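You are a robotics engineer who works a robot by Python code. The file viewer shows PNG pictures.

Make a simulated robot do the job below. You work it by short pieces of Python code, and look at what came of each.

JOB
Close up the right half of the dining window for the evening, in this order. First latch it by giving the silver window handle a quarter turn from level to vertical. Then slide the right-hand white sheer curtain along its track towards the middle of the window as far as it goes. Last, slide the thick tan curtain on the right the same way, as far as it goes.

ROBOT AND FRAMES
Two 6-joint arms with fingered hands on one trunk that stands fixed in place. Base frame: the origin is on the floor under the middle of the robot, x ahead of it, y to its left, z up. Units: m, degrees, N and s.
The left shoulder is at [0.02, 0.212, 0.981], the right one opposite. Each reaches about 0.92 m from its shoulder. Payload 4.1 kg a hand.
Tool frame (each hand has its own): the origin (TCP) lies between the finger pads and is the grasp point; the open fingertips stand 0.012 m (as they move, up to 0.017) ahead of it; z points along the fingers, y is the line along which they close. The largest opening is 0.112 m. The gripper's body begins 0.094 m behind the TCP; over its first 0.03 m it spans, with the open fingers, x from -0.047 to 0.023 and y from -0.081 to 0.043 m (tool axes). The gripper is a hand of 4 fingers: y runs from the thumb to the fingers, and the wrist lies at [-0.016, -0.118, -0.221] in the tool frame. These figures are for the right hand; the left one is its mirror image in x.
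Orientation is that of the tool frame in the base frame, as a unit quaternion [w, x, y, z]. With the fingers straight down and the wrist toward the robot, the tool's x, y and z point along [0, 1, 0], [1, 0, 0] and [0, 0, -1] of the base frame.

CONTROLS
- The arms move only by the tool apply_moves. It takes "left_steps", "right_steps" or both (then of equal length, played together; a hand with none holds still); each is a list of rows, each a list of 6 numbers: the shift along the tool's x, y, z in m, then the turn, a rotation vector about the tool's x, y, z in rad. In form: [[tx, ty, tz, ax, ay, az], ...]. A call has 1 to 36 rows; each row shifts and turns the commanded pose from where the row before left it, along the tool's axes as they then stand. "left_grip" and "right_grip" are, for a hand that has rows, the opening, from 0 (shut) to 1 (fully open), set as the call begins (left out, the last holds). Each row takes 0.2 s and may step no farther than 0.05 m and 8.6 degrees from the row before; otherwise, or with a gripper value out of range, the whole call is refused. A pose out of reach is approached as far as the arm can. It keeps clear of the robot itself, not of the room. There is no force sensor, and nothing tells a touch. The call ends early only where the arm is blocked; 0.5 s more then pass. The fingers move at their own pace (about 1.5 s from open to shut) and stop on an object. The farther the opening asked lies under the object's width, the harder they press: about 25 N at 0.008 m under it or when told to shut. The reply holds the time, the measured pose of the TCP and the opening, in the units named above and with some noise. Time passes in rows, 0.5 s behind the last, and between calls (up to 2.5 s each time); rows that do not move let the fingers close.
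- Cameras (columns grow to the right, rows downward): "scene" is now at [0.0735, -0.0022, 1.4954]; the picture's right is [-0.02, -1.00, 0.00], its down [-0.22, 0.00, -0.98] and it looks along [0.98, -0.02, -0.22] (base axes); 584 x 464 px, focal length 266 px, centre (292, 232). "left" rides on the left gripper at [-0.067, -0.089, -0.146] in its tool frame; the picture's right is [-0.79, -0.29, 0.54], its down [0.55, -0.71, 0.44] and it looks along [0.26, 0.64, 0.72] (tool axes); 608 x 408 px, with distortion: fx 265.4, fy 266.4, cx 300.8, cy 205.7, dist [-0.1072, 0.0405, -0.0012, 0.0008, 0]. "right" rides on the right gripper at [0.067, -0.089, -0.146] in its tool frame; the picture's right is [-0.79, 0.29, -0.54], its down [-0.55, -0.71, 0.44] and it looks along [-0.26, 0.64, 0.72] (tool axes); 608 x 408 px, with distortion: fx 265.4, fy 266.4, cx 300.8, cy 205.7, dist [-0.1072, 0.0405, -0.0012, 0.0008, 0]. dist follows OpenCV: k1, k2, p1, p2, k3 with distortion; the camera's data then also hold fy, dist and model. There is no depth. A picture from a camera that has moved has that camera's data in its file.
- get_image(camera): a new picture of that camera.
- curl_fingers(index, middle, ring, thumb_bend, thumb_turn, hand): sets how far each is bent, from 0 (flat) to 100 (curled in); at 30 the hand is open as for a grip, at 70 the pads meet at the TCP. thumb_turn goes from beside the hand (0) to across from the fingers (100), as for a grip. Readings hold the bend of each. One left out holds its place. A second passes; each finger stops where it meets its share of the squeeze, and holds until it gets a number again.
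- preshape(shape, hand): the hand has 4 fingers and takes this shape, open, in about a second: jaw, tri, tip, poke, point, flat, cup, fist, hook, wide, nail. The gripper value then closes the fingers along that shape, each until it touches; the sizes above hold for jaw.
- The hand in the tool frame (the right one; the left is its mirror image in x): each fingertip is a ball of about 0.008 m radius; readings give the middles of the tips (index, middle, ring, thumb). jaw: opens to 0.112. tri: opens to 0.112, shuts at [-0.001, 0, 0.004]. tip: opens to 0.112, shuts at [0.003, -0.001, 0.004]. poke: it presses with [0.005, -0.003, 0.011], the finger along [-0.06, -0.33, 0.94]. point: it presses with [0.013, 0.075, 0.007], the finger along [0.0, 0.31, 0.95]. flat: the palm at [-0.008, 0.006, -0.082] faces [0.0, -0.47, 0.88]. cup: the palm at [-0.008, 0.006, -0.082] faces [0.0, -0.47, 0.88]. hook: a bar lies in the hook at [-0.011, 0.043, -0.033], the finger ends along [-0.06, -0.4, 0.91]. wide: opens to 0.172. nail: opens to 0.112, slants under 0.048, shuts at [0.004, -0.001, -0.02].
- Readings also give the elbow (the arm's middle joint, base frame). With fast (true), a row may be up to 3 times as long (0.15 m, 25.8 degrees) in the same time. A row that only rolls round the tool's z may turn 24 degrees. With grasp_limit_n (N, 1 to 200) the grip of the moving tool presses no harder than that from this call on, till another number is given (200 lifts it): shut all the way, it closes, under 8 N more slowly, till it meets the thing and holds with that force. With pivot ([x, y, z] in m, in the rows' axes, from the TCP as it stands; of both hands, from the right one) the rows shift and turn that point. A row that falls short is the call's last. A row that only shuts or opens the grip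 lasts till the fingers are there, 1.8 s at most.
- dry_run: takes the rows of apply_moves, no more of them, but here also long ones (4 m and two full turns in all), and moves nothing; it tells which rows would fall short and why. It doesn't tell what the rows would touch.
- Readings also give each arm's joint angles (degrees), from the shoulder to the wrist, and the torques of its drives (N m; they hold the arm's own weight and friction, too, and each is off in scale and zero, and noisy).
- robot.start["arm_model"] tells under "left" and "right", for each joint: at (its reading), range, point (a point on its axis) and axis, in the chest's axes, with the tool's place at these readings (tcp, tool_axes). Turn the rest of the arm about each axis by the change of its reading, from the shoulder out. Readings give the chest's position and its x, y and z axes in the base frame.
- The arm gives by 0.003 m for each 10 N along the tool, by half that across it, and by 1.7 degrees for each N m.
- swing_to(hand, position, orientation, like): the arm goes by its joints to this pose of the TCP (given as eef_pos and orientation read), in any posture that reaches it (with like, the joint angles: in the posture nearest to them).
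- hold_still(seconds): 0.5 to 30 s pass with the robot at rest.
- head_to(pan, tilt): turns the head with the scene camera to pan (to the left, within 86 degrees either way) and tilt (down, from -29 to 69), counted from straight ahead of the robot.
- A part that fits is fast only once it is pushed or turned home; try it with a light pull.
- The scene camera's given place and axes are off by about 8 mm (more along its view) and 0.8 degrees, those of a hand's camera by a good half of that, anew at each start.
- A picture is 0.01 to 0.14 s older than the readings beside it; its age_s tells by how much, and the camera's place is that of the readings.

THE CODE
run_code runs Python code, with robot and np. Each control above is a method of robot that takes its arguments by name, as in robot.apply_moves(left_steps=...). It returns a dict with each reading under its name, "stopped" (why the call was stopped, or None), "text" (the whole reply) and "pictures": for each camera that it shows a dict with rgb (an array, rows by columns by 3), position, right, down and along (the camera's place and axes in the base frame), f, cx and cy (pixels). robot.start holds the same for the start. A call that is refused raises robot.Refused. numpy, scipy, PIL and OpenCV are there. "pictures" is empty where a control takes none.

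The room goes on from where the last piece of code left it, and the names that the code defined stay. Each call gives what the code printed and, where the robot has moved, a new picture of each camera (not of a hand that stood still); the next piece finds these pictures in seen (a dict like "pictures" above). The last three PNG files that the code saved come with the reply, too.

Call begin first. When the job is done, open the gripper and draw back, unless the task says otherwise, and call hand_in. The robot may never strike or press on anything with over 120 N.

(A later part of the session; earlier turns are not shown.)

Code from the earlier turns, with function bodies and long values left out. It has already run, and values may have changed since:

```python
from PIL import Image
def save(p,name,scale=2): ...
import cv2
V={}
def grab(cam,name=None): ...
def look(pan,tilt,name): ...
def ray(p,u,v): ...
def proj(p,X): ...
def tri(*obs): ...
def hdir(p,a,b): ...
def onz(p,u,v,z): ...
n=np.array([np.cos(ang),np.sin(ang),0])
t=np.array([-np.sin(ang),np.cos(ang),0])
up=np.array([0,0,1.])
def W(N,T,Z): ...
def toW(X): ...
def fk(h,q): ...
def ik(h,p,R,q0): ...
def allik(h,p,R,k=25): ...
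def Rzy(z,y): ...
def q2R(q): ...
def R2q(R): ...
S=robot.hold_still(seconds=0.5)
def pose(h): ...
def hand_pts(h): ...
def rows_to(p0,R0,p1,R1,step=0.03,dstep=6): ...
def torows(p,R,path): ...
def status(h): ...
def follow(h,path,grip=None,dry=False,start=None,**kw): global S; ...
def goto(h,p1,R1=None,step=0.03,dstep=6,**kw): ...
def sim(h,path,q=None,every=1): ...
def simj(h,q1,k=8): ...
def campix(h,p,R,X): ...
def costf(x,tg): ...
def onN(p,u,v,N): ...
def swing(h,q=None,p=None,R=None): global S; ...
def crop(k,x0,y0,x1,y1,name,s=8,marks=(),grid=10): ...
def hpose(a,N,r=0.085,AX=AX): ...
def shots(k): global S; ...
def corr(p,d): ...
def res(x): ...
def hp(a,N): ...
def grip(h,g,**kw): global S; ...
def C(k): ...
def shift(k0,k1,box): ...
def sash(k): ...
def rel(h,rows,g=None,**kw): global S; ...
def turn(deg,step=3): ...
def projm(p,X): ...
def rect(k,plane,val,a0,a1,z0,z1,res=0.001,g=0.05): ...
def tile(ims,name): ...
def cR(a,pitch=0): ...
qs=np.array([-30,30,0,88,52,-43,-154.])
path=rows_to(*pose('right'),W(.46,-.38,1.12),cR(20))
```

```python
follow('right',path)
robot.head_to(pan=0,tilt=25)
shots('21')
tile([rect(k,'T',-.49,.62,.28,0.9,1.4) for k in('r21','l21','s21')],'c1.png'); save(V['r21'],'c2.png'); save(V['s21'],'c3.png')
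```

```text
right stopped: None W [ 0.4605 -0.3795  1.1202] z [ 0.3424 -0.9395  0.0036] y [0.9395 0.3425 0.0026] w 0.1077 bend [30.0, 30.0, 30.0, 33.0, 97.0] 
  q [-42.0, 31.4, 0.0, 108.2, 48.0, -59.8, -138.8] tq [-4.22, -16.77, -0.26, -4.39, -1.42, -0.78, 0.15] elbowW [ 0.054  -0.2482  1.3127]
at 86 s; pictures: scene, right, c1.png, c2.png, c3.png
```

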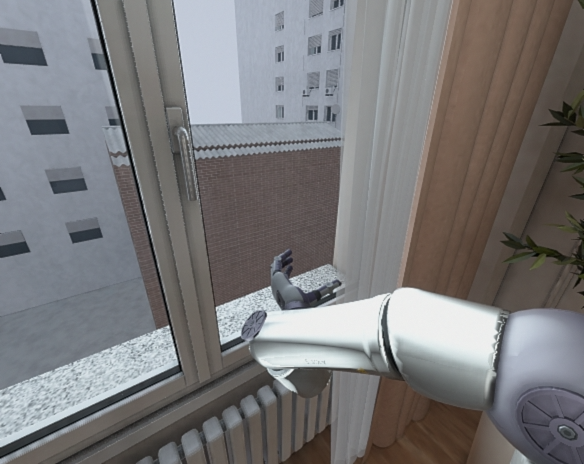

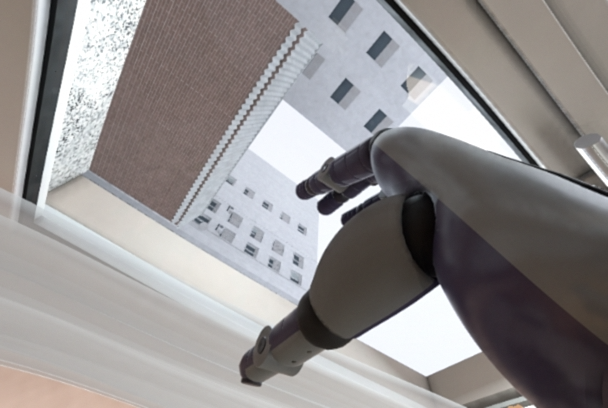

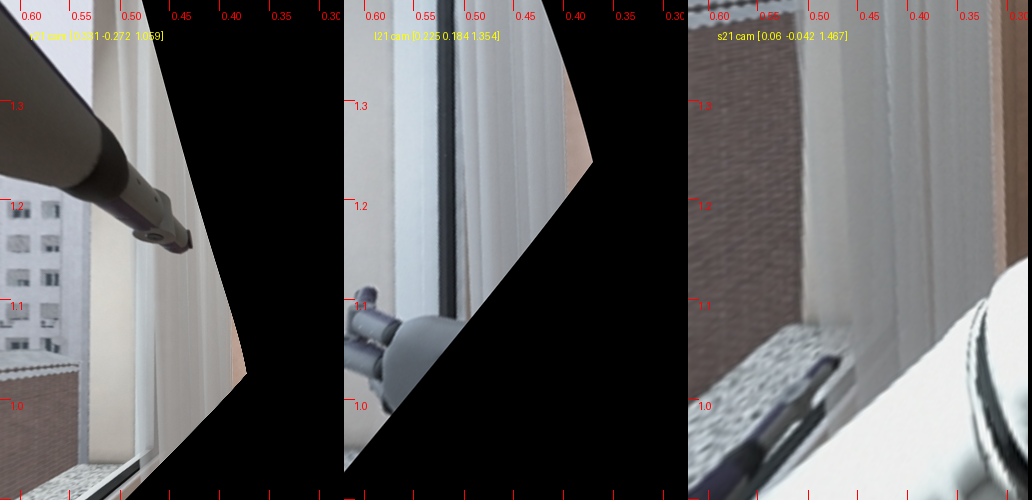

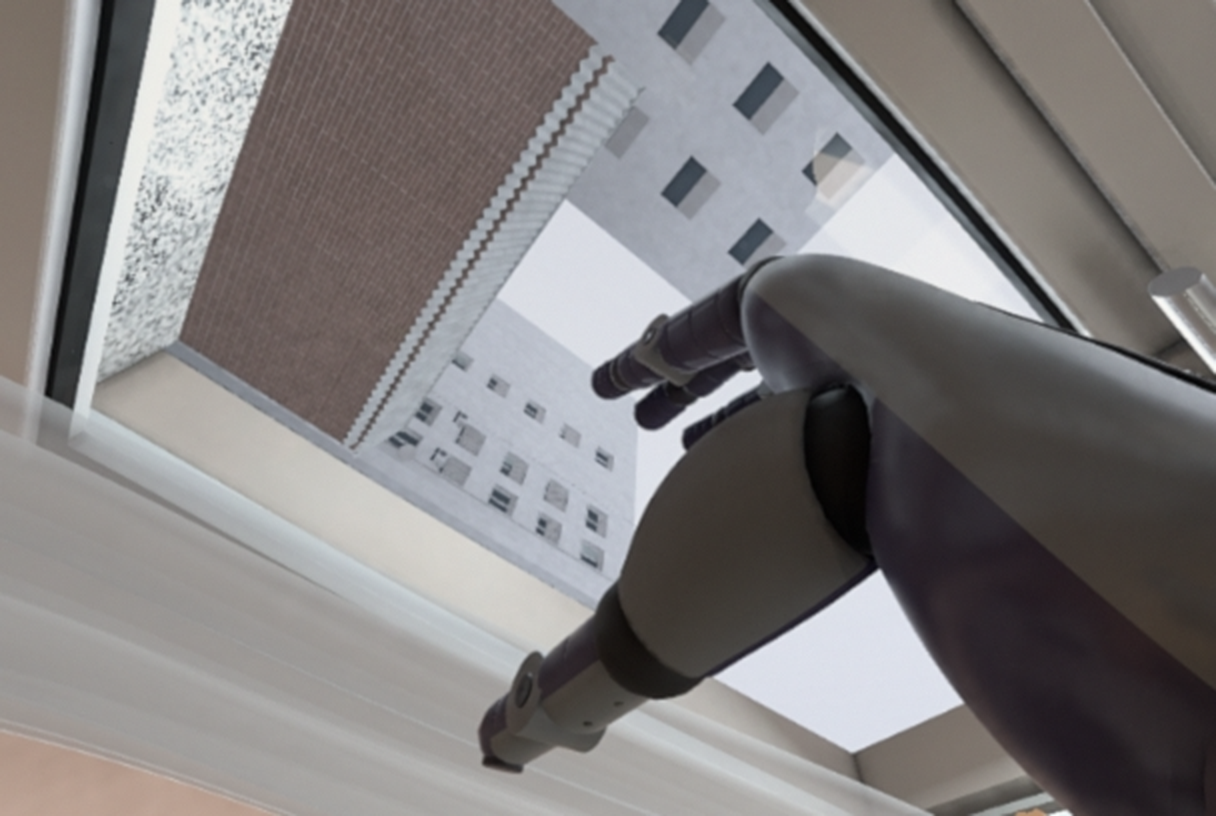

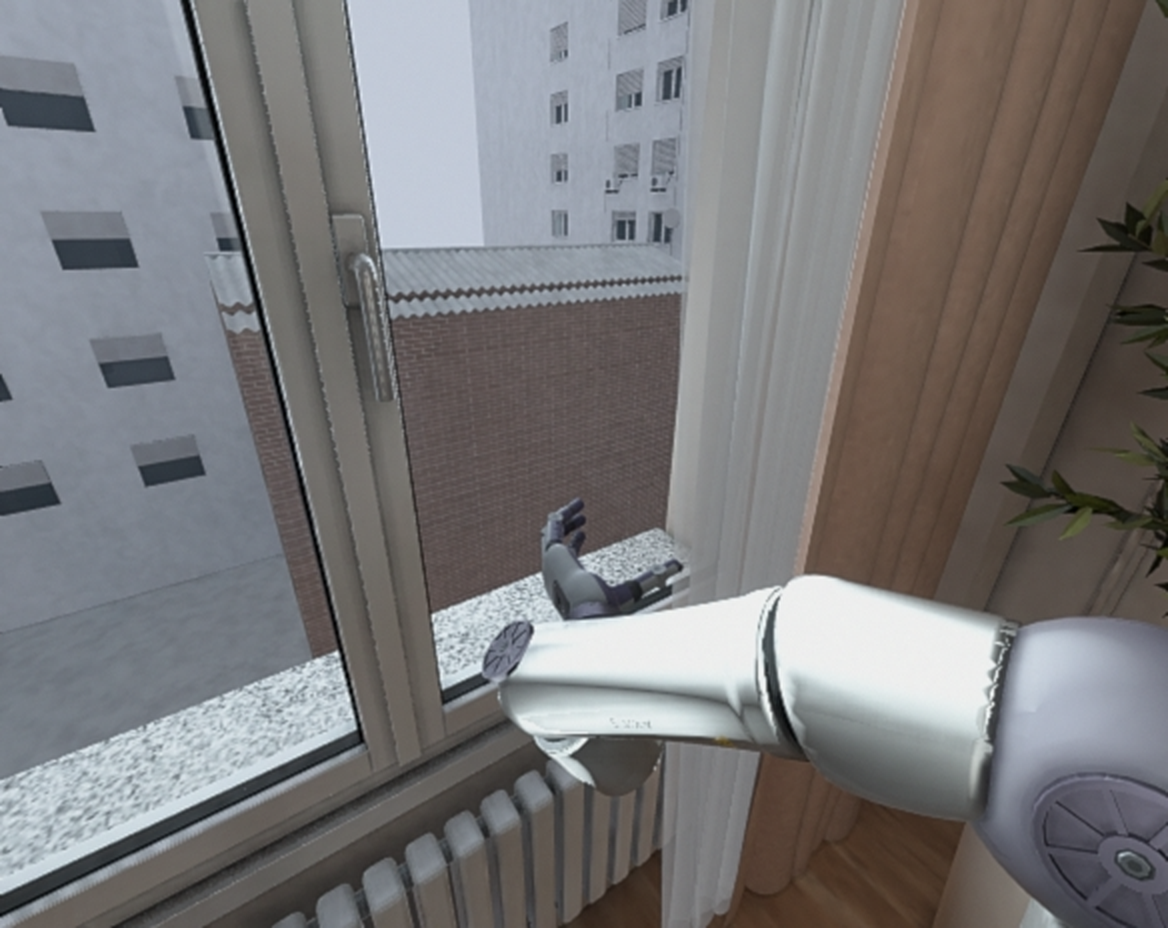

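```python
goto('right',W(.483,-.42,1.12),cR(8),step=0.02,dstep=4)
goto('right',W(.483,-.535,1.12),cR(8),step=0.012)
shots('22')
save(V['r22'],'c2.png'); crop('s22',270,200,420,330,'c3.png',7)
```

```text
right stopped: None W [ 0.4814 -0.4218  1.1206] z [ 0.1329 -0.9911  0.005 ] y [ 0.9911  0.1329 -0.0009] w 0.1077 bend [30.0, 30.0, 30.0, 33.0, 97.0] 
  q [-39.2, 38.9, 0.0, 92.5, 57.3, -63.2, -149.1] tq [-5.16, -19.72, -0.43, -4.47, -1.51, -0.54, 0.14] elbowW [ 0.0971 -0.2498  1.2893]
right stopped: None W [ 0.4839 -0.5325  1.1197] z [ 0.1435 -0.9896 -0.0017] y [0.9896 0.1435 0.0039] w 0.1077 bend [30.0, 30.0, 30.0, 33.0, 97.0] 
  q [-26.7, 37.6, 0.0, 88.4, 48.2, -51.6, -146.6] tq [-5.82, -20.96, -0.43, -4.3, -1.33, -0.69, 0.15] elbowW [ 0.0897 -0.3041  1.2771]
at 90 s; pictures: scene, right, c2.png, c3.png
```

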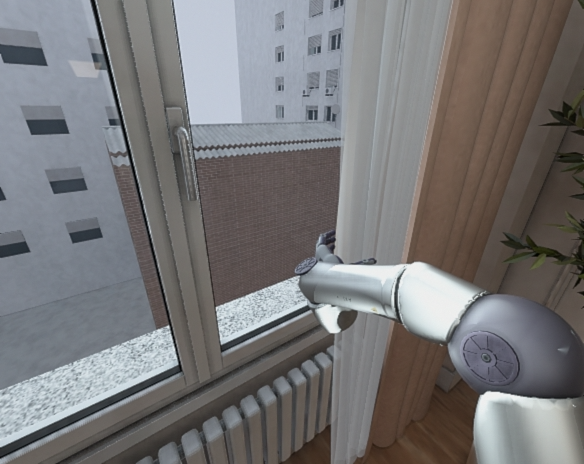

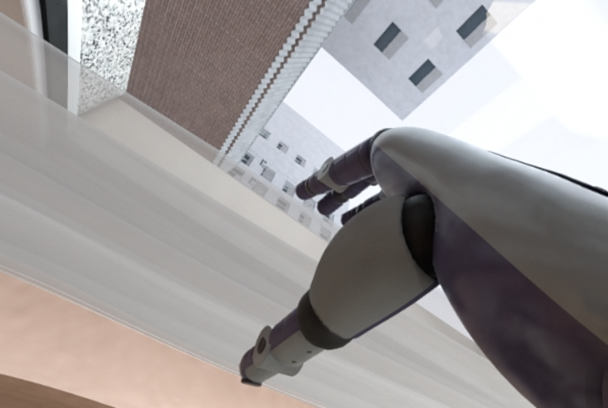

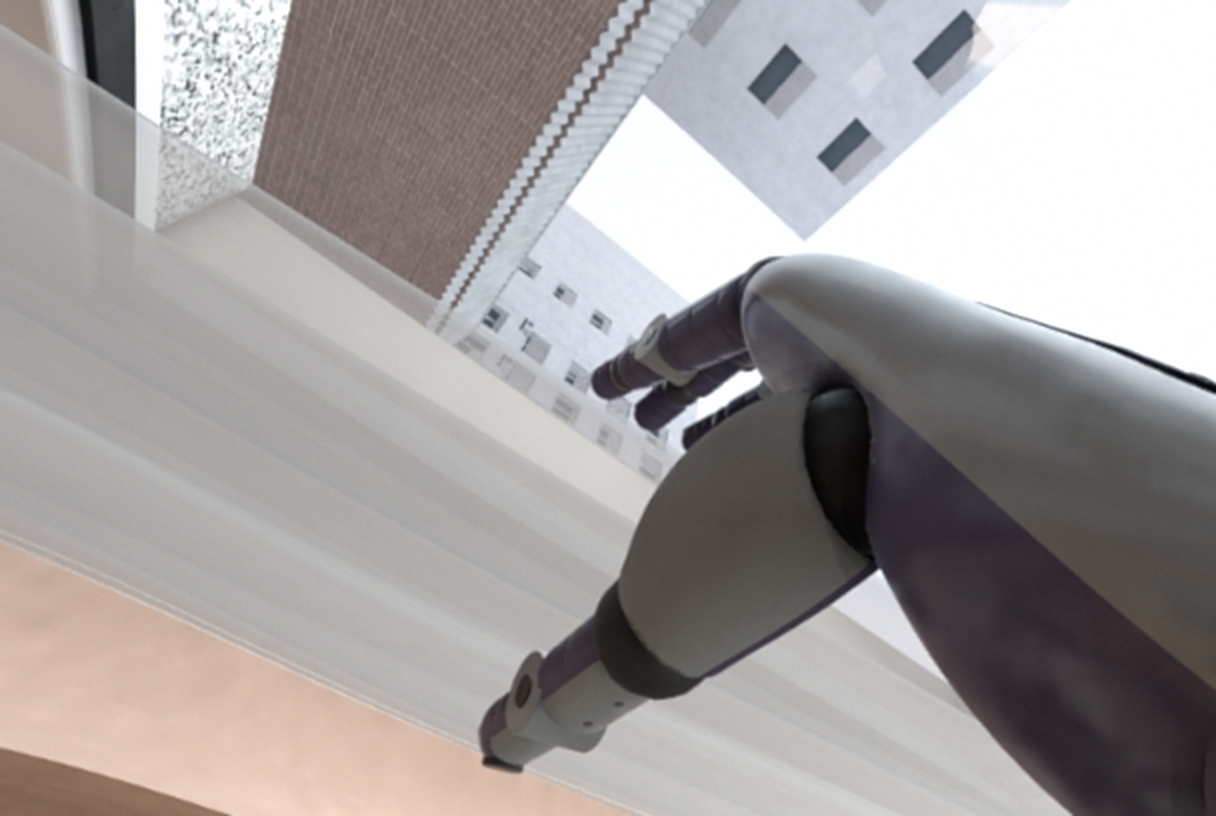

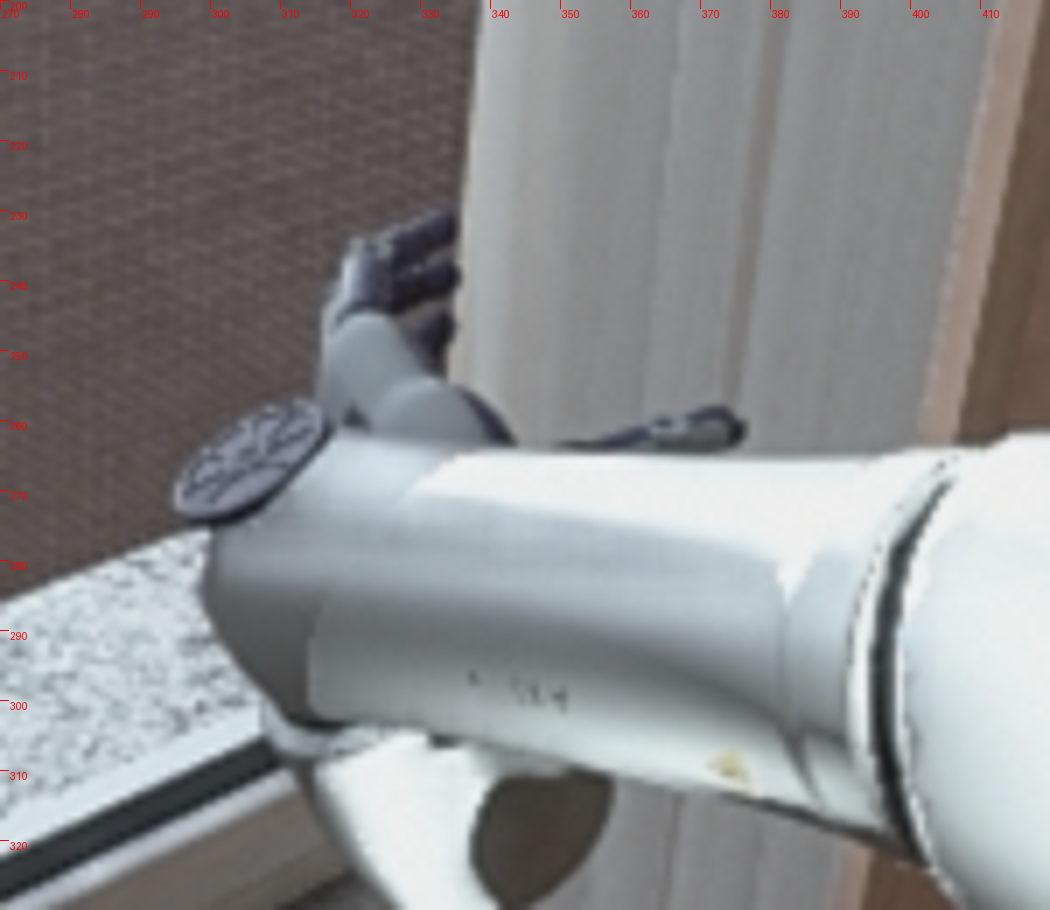

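```python
for u,v in((0,13),(220,168),(325,231)):
    o,d=ray(C('r22'),u,v); o=toW(o); d=toW(d); print([ (o+d*(N-o[0])/d[0]).round(3) for N in(.48,.50)])
grip('right',0,grasp_limit_n=12)
shots('23'); status('right'); print(S['right_fingertips'])
save(V['r23'],'c2.png'); crop('s23',270,200,420,330,'c3.png',7)
```

```text
[array([ 0.48 , -0.495,  0.945]), array([ 0.5  , -0.514,  0.922])]
[array([ 0.48 , -0.498,  1.05 ]), array([ 0.5  , -0.517,  1.048])]
[array([ 0.48 , -0.493,  1.113]), array([ 0.5  , -0.511,  1.124])]
right stopped: None W [ 0.4846 -0.5325  1.1176] z [ 0.1435 -0.9896 -0.0006] y [0.9896 0.1435 0.0013] w 0.0365 bend [63.0, 63.0, 63.0, 50.0, 100.0] 
  q [-26.9, 37.7, 0.0, 88.1, 48.5, -51.6, -147.2] tq [-5.14, -20.85, -0.21, -4.87, -1.05, -0.84, 0.16] elbowW [ 0.0914 -0.3036  1.2763]
right stopped: None W [ 0.4847 -0.5324  1.1176] z [ 0.1435 -0.9896 -0.0006] y [0.9896 0.1435 0.0013] w 0.0361 bend [63.0, 63.0, 63.0, 50.0, 100.0] 
  q [-26.9, 37.7, 0.0, 88.1, 48.5, -51.6, -147.2] tq [-4.66, -21.28, -0.54, -4.46, -1.16, -0.87, 0.16] elbowW [ 0.0914 -0.3036  1.2763]
[[0.007, 0.0168, 0.0054], [-0.0105, 0.0164, 0.0049], [-0.0296, 0.0178, 0.0012], [-0.0005, -0.0443, 0.0031]]
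at 94 s; pictures: scene, right, c2.png, c3.png
```

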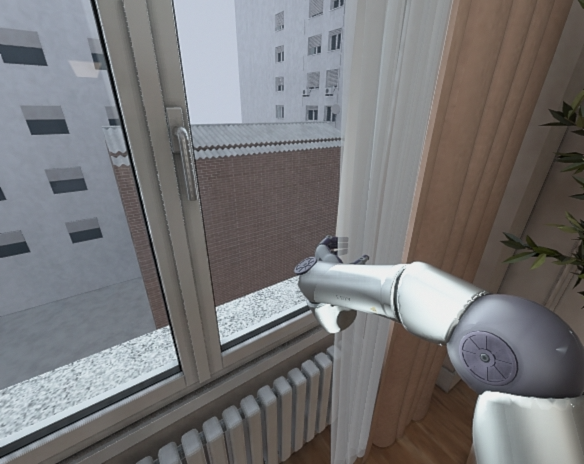

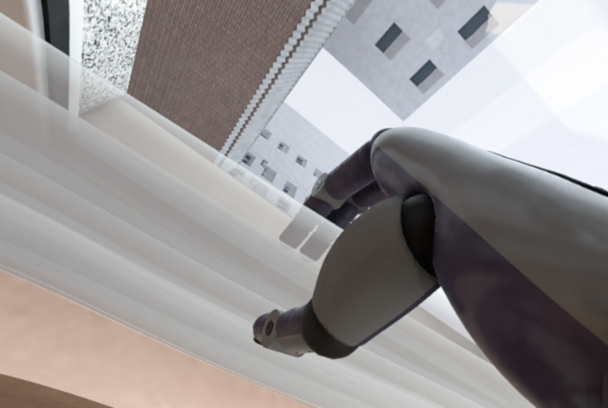

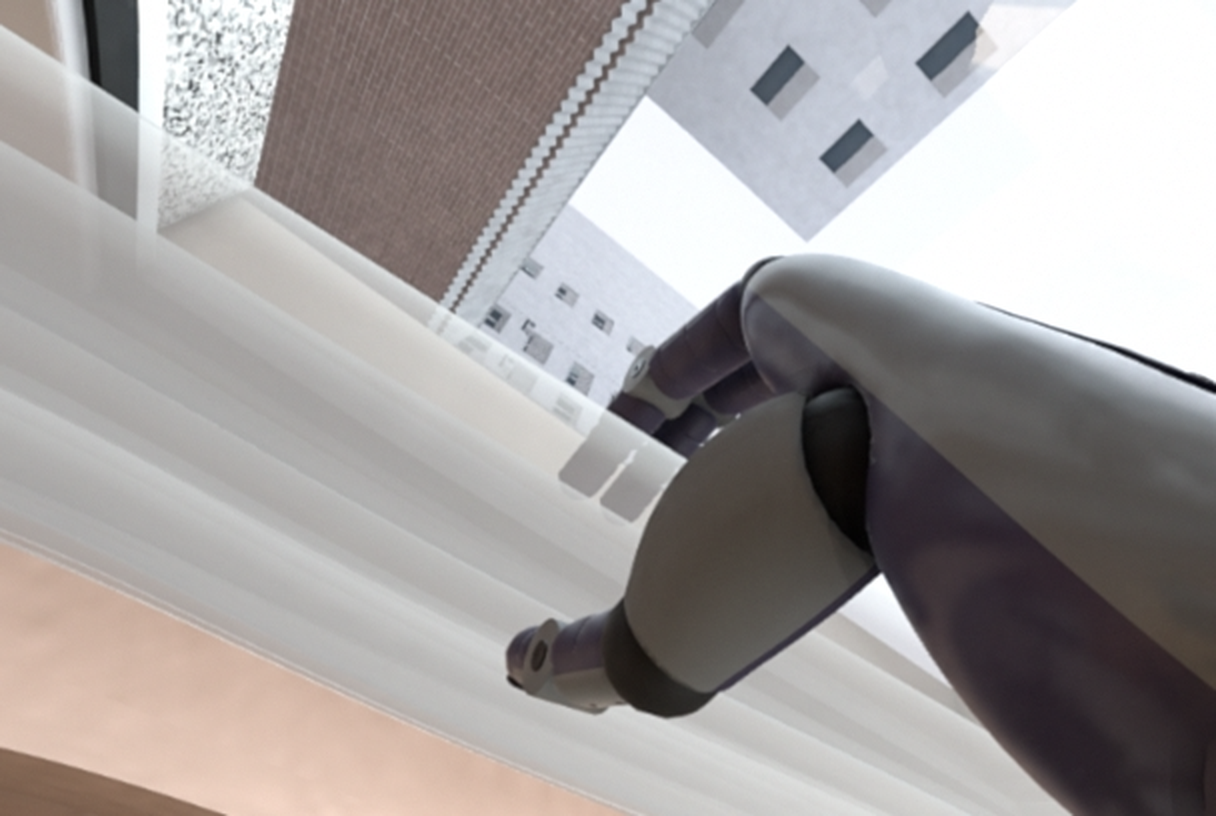

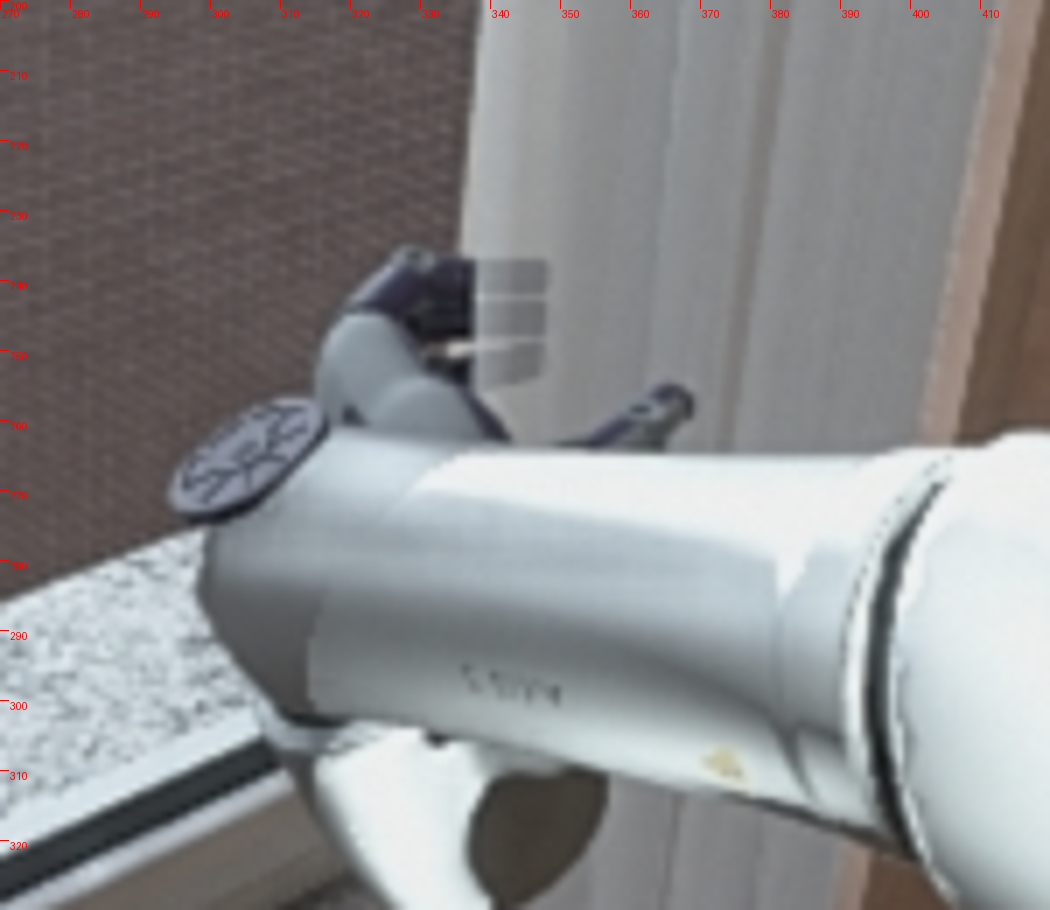

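```python
def slide(h,d,step=0.01,**kw):
    p,R=pose(h); k=int(np.ceil(np.linalg.norm(d)/step)); rel(h,[np.r_[R.T@d/k,0,0,0]]*k,**kw)
slide('right',0.06*t)
shots('24'); status('right'); print(S['right_fingertips'])
tile([rect(k,'N',.47,-.0,-.90,0.9,1.6,res=.0015) for k in('s23','s24')],'c1.png')
```

```text
right stopped: None W [ 0.4847 -0.4739  1.1182] z [ 0.1454 -0.9894 -0.0013] y [ 0.9894  0.1454 -0.0006] w 0.0346 bend [62.0, 62.0, 62.0, 50.0, 100.0] 
  q [-33.1, 37.9, 0.0, 91.4, 52.7, -57.6, -147.9] tq [-5.59, -20.04, -0.33, -4.0, -0.59, -1.04, 0.12] elbowW [ 0.0939 -0.276   1.2835]
right stopped: None W [ 0.4848 -0.4739  1.1182] z [ 0.1454 -0.9894 -0.0013] y [ 0.9894  0.1454 -0.0006] w 0.0346 bend [62.0, 62.0, 62.0, 50.0, 100.0] 
  q [-33.1, 37.9, 0.0, 91.4, 52.7, -57.6, -147.9] tq [-5.68, -20.74, -0.16, -4.0, -0.7, -1.02, 0.11] elbowW [ 0.0939 -0.276   1.2835]
[[0.0079, 0.0167, 0.0054], [-0.011, 0.0175, 0.0056], [-0.0296, 0.019, 0.0009], [-0.0005, -0.0443, 0.0031]]
at 96 s; pictures: scene, right, c1.png
```

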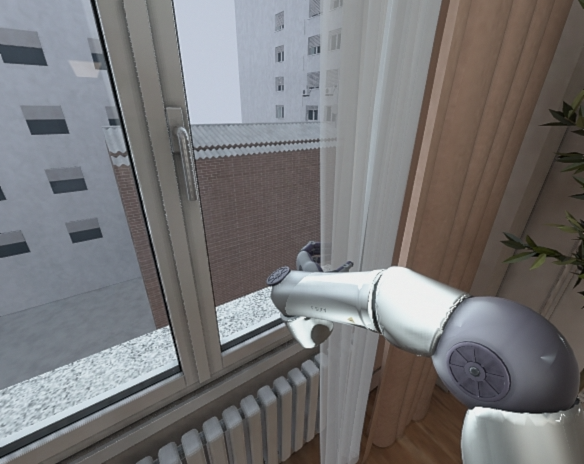

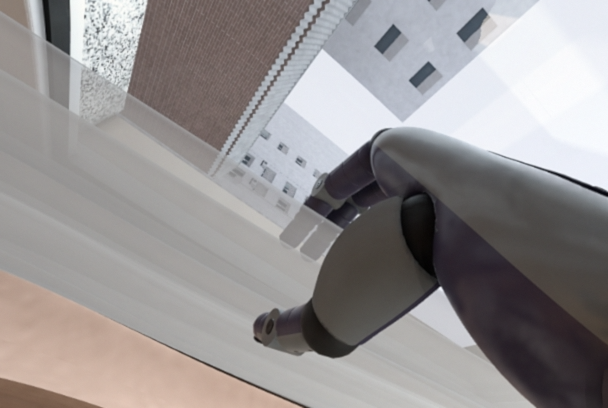

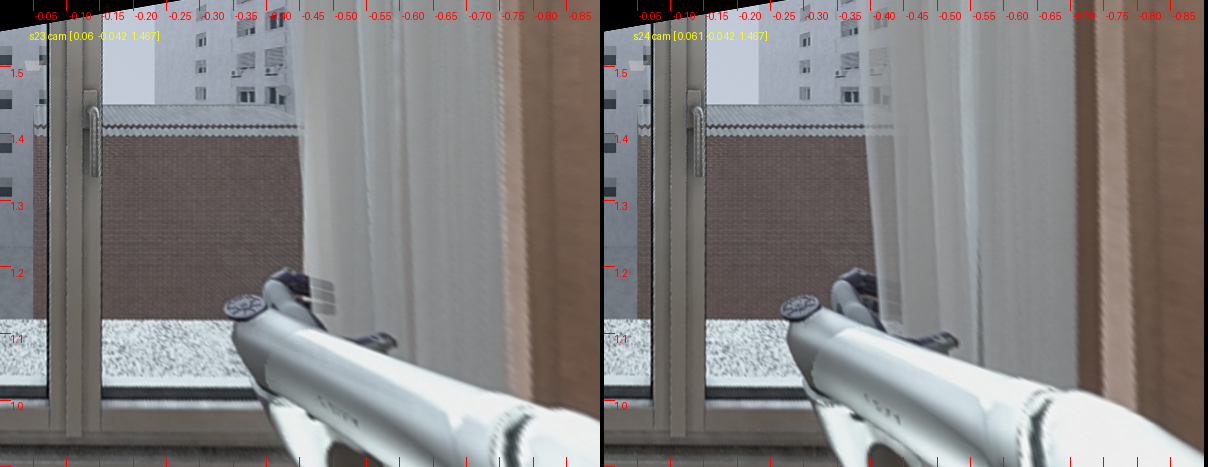

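```python
print(toW(pose('left')[0]+pose('left')[1]@np.array(S['left_fingertips']).T[:,0]))
for i in range(3):
    slide('right',0.06*t); shots('25_%d'%i); print('   ',S['right_fingertips'])
tile([rect(k,'N',.47,.1,-.80,0.9,1.6,res=.002) for k in('s25_0','s25_1','s25_2')],'c1.png')
tile([Image.fromarray(V[k]['rgb'][100:330,150:400]) for k in('r24','r25_0','r25_1','r25_2')],'c2.png')
```

```text
[0.4165 0.081  1.4069]
right stopped: None W [ 0.4847 -0.4136  1.1182] z [ 0.1454 -0.9894 -0.0013] y [ 0.9894  0.1454 -0.0006] w 0.0349 bend [62.0, 62.0, 62.0, 52.0, 100.0] 
  q [-39.7, 39.2, 0.0, 92.5, 57.5, -63.0, -148.9] tq [-6.02, -20.07, -0.08, -3.91, -0.78, -1.1, 0.15] elbowW [ 0.0952 -0.2457  1.29  ]
    [[0.0079, 0.0167, 0.0054], [-0.0105, 0.0183, 0.0054], [-0.0296, 0.019, 0.0009], [-0.0005, -0.0443, 0.0031]]
right stopped: None W [ 0.4853 -0.3533  1.1192] z [ 0.1435 -0.9896 -0.002 ] y [ 0.9896  0.1435 -0.0024] w 0.0352 bend [63.0, 63.0, 63.0, 52.0, 100.0] 
  q [-46.3, 41.4, 0.0, 91.4, 62.8, -67.8, -150.6] tq [-6.08, -22.03, -0.19, -4.95, -1.56, -1.31, -0.01] elbowW [ 0.1057 -0.2132  1.2879]
    [[0.0079, 0.0167, 0.0054], [-0.0114, 0.0169, 0.0045], [-0.0294, 0.0183, 0.0008], [-0.0005, -0.0443, 0.0031]]
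right stopped: None W [ 0.4855 -0.2949  1.1181] z [ 0.1422 -0.9898 -0.0052] y [ 0.9898  0.1422 -0.0022] w 0.0355 bend [62.0, 62.0, 62.0, 50.0, 100.0] 
  q [-52.4, 44.3, 0.0, 88.8, 67.6, -72.1, -152.2] tq [-6.06, -22.98, -0.43, -5.23, -2.01, -1.25, -0.05] elbowW [ 0.115  -0.1778  1.2828]
    [[0.0079, 0.0167, 0.0054], [-0.0114, 0.0184, 0.0048], [-0.0301, 0.0193, 0.0007], [-0.0005, -0.0443, 0.0031]]
at 102 s; pictures: scene, right, c1.png, c2.png
```

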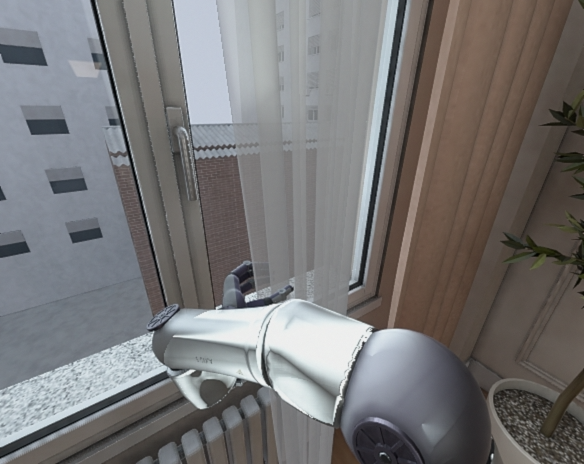

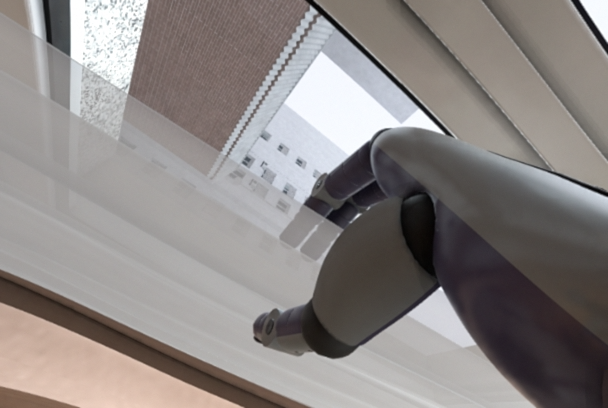

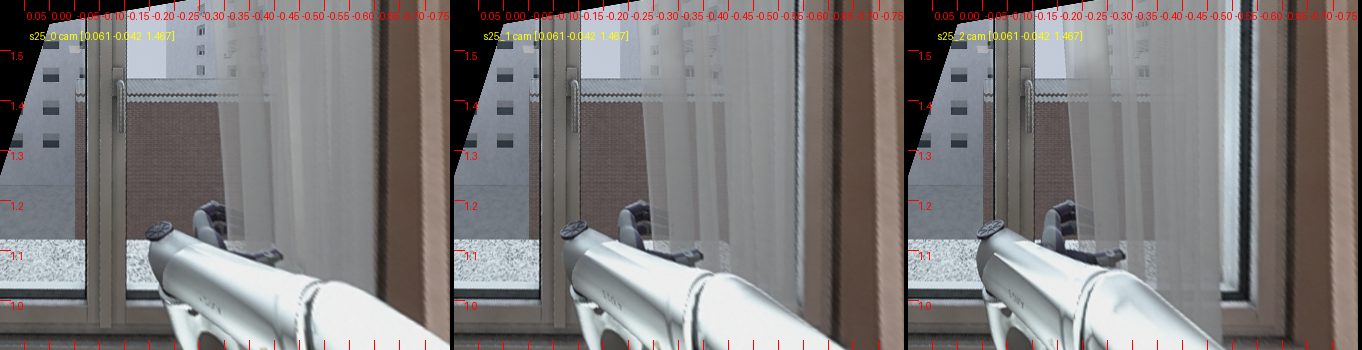

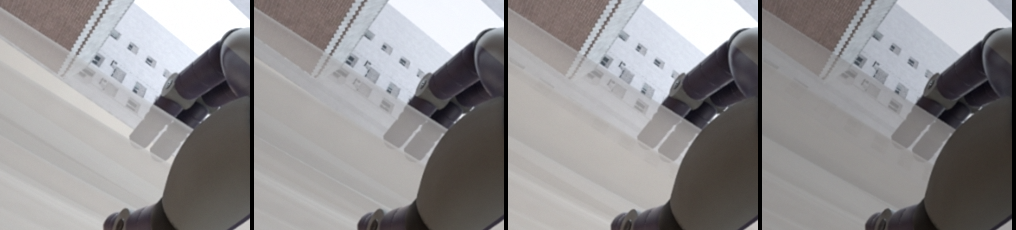

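```python
def edge(k,cols=(150,170,190),r0=60,r1=200):
    g=cv2.GaussianBlur(np.asarray(V[k]['rgb']).astype(np.float32).mean(2),(0,0),1.5)
    return [int(r0+np.argmax(np.diff(g[r0:r1,c-1:c+2].mean(1)))) for c in cols]
print([edge(k) for k in('r23','r24','r25_0','r25_1','r25_2')])
e0=edge('r25_2')
for i in range(3):
    T0=toW(pose('right')[0])[1]
    slide('right',0.03*t,step=0.006); k='26_%d'%i; shots(k); e=edge('r'+k); dT=toW(pose('right')[0])[1]-T0
    print('   ',e,dT,S['right_fingertips'])
    if abs(e[0]-e0[0])>3 or dT<0.026: break
save(V['r'+k],'c2.png')
```

```text
[[107, 120, 132], [106, 119, 131], [106, 118, 131], [106, 119, 132], [107, 119, 132]]
right stopped: None W [ 0.4855 -0.2664  1.1182] z [ 0.1422 -0.9898 -0.0026] y [ 0.9898  0.1422 -0.0011] w 0.0355 bend [62.0, 62.0, 62.0, 50.0, 100.0] 
  q [-55.3, 46.0, 0.0, 86.9, 69.8, -74.1, -153.2] tq [-5.98, -23.21, -0.11, -4.31, -1.56, -1.18, 0.09] elbowW [ 0.118  -0.1604  1.2837]
    [107, 120, 132] 0.02857481139251955 [[0.0079, 0.0167, 0.0054], [-0.0114, 0.0184, 0.0048], [-0.0301, 0.0193, 0.0007], [-0.0005, -0.0443, 0.0031]]
right stopped: None W [ 0.4861 -0.236   1.1178] z [ 0.1422 -0.9898 -0.0026] y [ 0.9898  0.1422 -0.0011] w 0.0355 bend [62.0, 62.0, 62.0, 50.0, 100.0] 
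  q [-58.2, 48.0, 0.0, 84.4, 72.1, -76.0, -154.5] tq [-6.14, -22.59, -0.19, -4.71, -1.69, -0.89, -0.02] elbowW [ 0.1157 -0.1399  1.2771]
    [107, 120, 133] 0.03047534613847927 [[0.0079, 0.0167, 0.0054], [-0.0114, 0.0184, 0.0048], [-0.0301, 0.0193, 0.0007], [-0.0005, -0.0443, 0.0031]]
right stopped: None W [ 0.4864 -0.2055  1.1172] z [ 0.1422 -0.9898 -0.0037] y [0.9898 0.1422 0.0015] w 0.0348 bend [62.0, 62.0, 62.0, 50.0, 100.0] 
  q [-61.0, 50.0, 0.0, 81.6, 74.2, -77.7, -155.8] tq [-5.45, -22.1, -0.15, -4.07, -1.05, -0.86, 0.06] elbowW [ 0.1225 -0.1235  1.2736]
    [107, 120, 132] 0.030344315812462802 [[0.0079, 0.0167, 0.0054], [-0.0114, 0.0184, 0.0048], [-0.0301, 0.0193, 0.0007], [-0.0005, -0.0443, 0.0031]]
at 108 s; pictures: scene, right, c2.png
```

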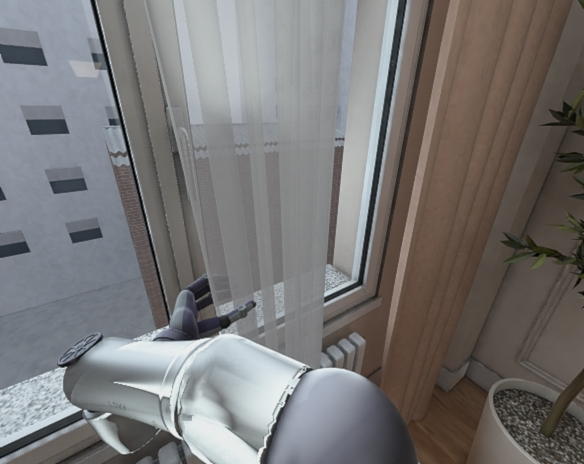

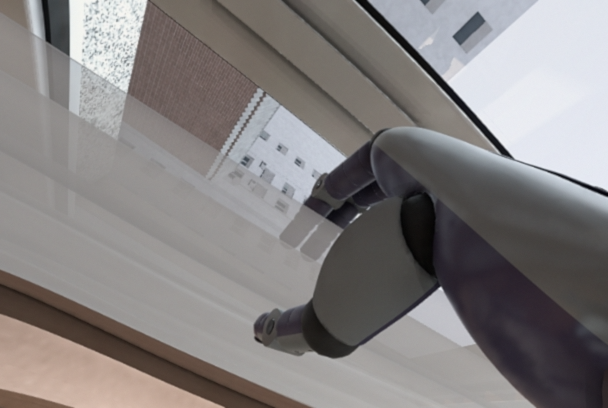

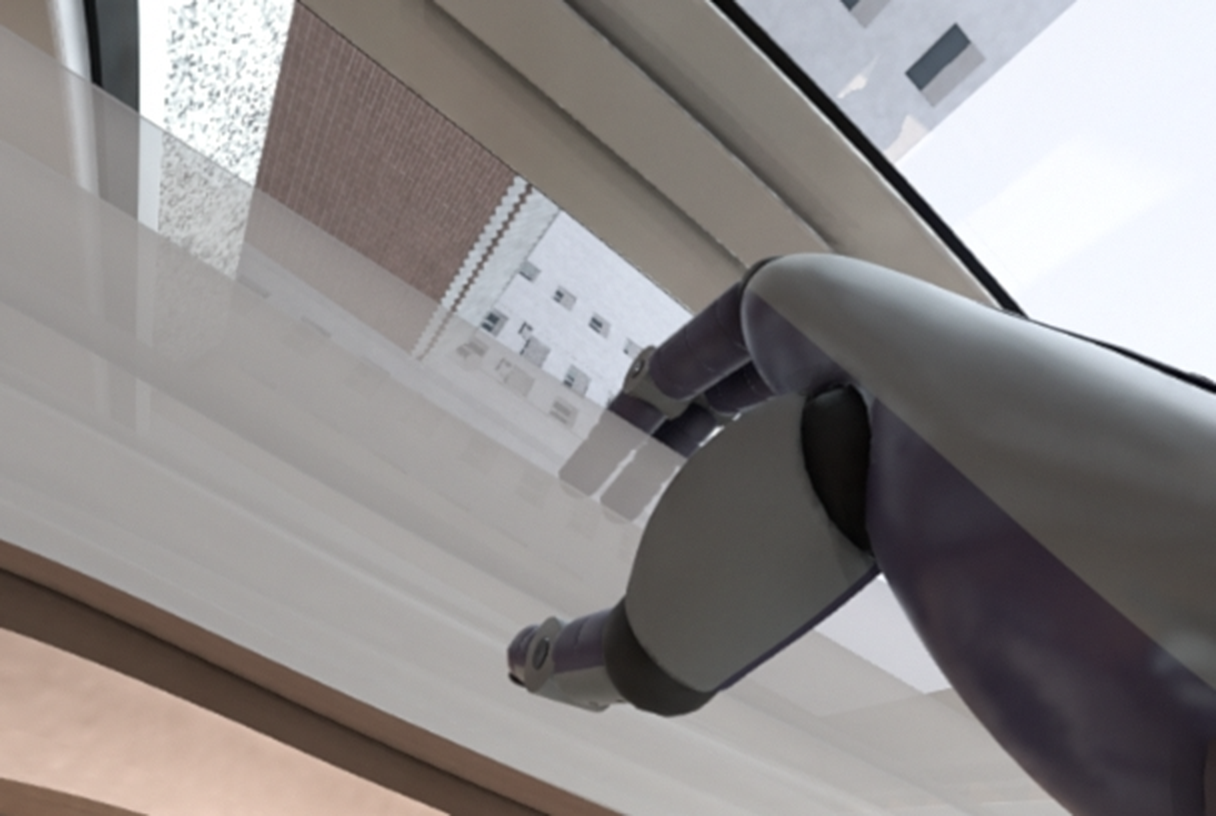

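```python
sim('right',[(pose('right')[0]+t*d,pose('right')[1]) for d in(.03,.06,.09,.12,.15)])
for i in range(4):
    T0=toW(pose('right')[0])[1]
    slide('right',0.015*t,step=0.005); k='27_%d'%i; shots(k); e=edge('r'+k); dT=toW(pose('right')[0])[1]-T0
    print('   ',e,dT,S['right_fingertips'])
    if abs(e[0]-e0[0])>3 or dT<0.011: break
save(V['r'+k],'c2.png')
```

```text
0 [ -64.   52.    0.   78.   76.  -79. -157.] e0.000 elb [ 0.12 -0.1   1.27] w5 [0.34 0.03 1.13] w6 [ 0.39 -0.02  1.13]
1 [ -66.   55.    0.   74.   78.  -81. -159.] e0.000 elb [ 0.13 -0.08  1.26] w5 [0.34 0.06 1.13] w6 [0.39 0.01 1.13]
2 [ -69.   57.    0.   70.   80.  -82. -161.] e0.000 elb [ 0.13 -0.06  1.25] w5 [0.34 0.09 1.13] w6 [0.39 0.04 1.13]
3 [ -71.   60.    0.   65.   82.  -84. -164.] e0.000 elb [ 0.13 -0.04  1.24] w5 [0.34 0.12 1.13] w6 [0.39 0.07 1.13]
4 [ -73.   63.    0.   59.   83.  -85. -167.] e0.000 elb [ 0.13 -0.02  1.22] w5 [0.34 0.15 1.13] w6 [0.39 0.1  1.13]
right stopped: None W [ 0.4861 -0.1909  1.1189] z [ 0.1404 -0.9901 -0.0045] y [ 0.9901  0.1404 -0.0004] w 0.0346 bend [62.0, 62.0, 62.0, 50.0, 100.0] 
  q [-62.4, 51.0, 0.0, 80.0, 75.3, -78.5, -156.7] tq [-5.72, -23.74, -0.2, -4.55, -1.41, -1.08, -0.01] elbowW [ 0.1225 -0.115   1.2699]
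    [106, 119, 132] 0.01468066667965795 [[0.0084, 0.0183, 0.0046], [-0.0114, 0.0184, 0.0048], [-0.0301, 0.0193, 0.0007], [0.0001, -0.0432, 0.0031]]
right stopped: None W [ 0.4865 -0.1769  1.1194] z [ 0.1397 -0.9902 -0.0026] y [ 0.9902  0.1397 -0.0011] w 0.0347 bend [62.0, 62.0, 62.0, 50.0, 100.0] 
  q [-63.6, 52.2, 0.0, 78.1, 76.4, -79.3, -157.6] tq [-5.51, -23.36, -0.28, -5.04, -1.82, -0.61, 0.04] elbowW [ 0.1254 -0.1034  1.2626]
    [107, 120, 132] 0.01405797512171944 [[0.0084, 0.0183, 0.0046], [-0.0114, 0.0184, 0.0048], [-0.0301, 0.0193, 0.0007], [-0.0002, -0.0435, 0.0029]]
right stopped: None W [ 0.4865 -0.1601  1.1181] z [ 0.141  -0.99   -0.0032] y [0.99   0.141  0.0002] w 0.0346 bend [62.0, 62.0, 62.0, 50.0, 100.0] 
  q [-65.0, 53.4, 0.0, 76.1, 77.4, -80.1, -158.6] tq [-5.72, -24.08, -0.45, -4.94, -1.73, -0.8, -0.03] elbowW [ 0.1235 -0.0921  1.2603]
    [107, 120, 132] 0.016925347287428283 [[0.0084, 0.0183, 0.0046], [-0.0114, 0.0184, 0.0048], [-0.0301, 0.0193, 0.0007], [-0.0002, -0.0435, 0.0029]]
right stopped: None W [ 0.4865 -0.1458  1.1188] z [ 0.1378 -0.9904 -0.0045] y [ 0.9905  0.1378 -0.0004] w 0.0358 bend [62.0, 63.0, 62.0, 49.0, 100.0] 
  q [-66.1, 54.7, 0.0, 73.8, 78.5, -80.9, -159.9] tq [-6.24, -25.43, -0.5, -5.47, -2.44, -0.58, -0.04] elbowW [ 0.1261 -0.0817  1.2558]
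    [108, 120, 133] 0.014451236105117615 [[0.0074, 0.0167, 0.0052], [-0.0113, 0.0167, 0.0048], [-0.0301, 0.0193, 0.0007], [-0.0002, -0.0435, 0.0029]]
at 114 s; pictures: scene, right, c2.png
```

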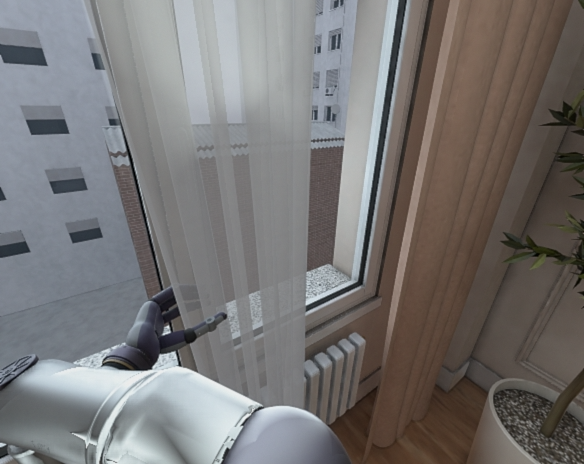

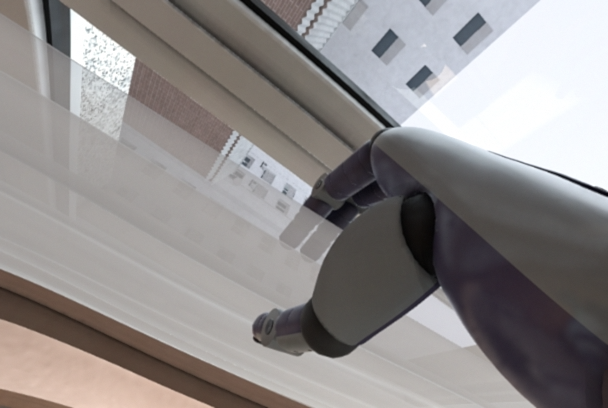

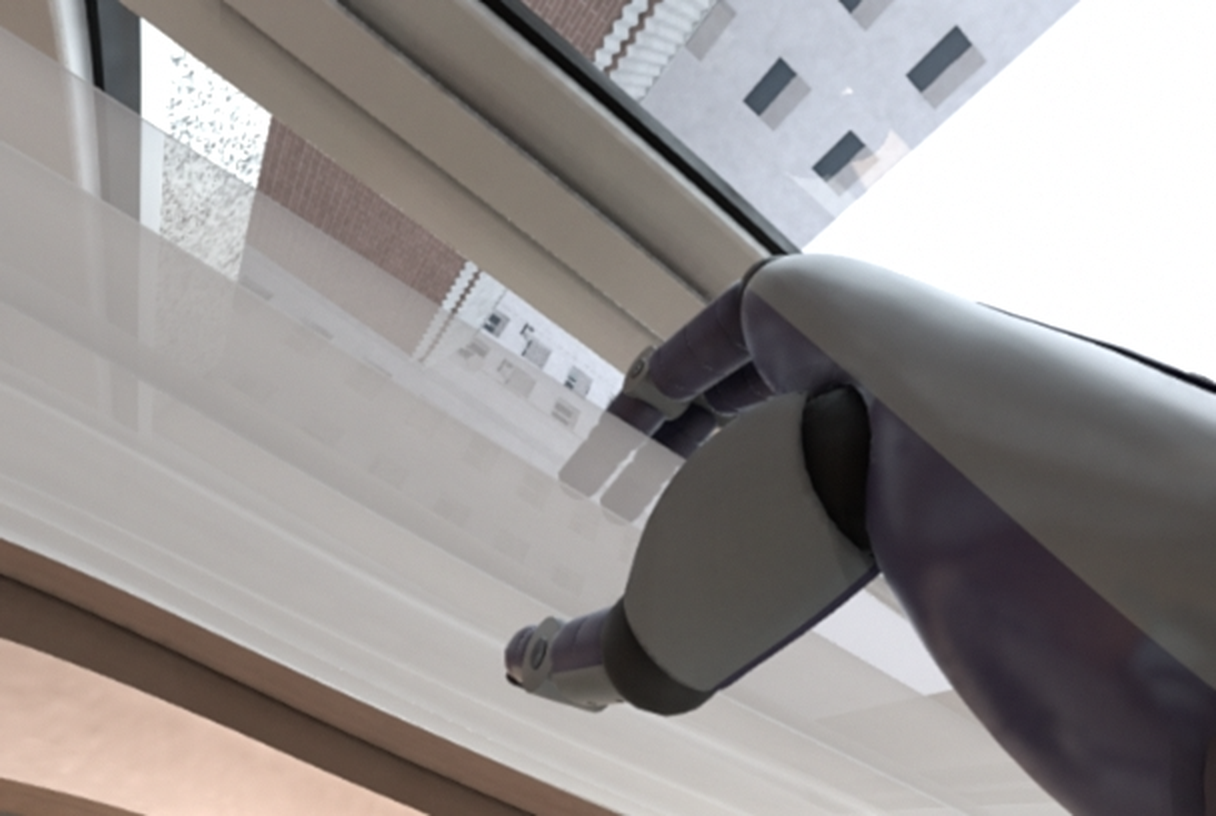

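```python
look(50,35,'s28'); look(35,-28,'s29'); save(grab('left','l28'),'c1.png')
```

```text
at 118 s; pictures: scene, s28.png, s29.png, c1.png
```

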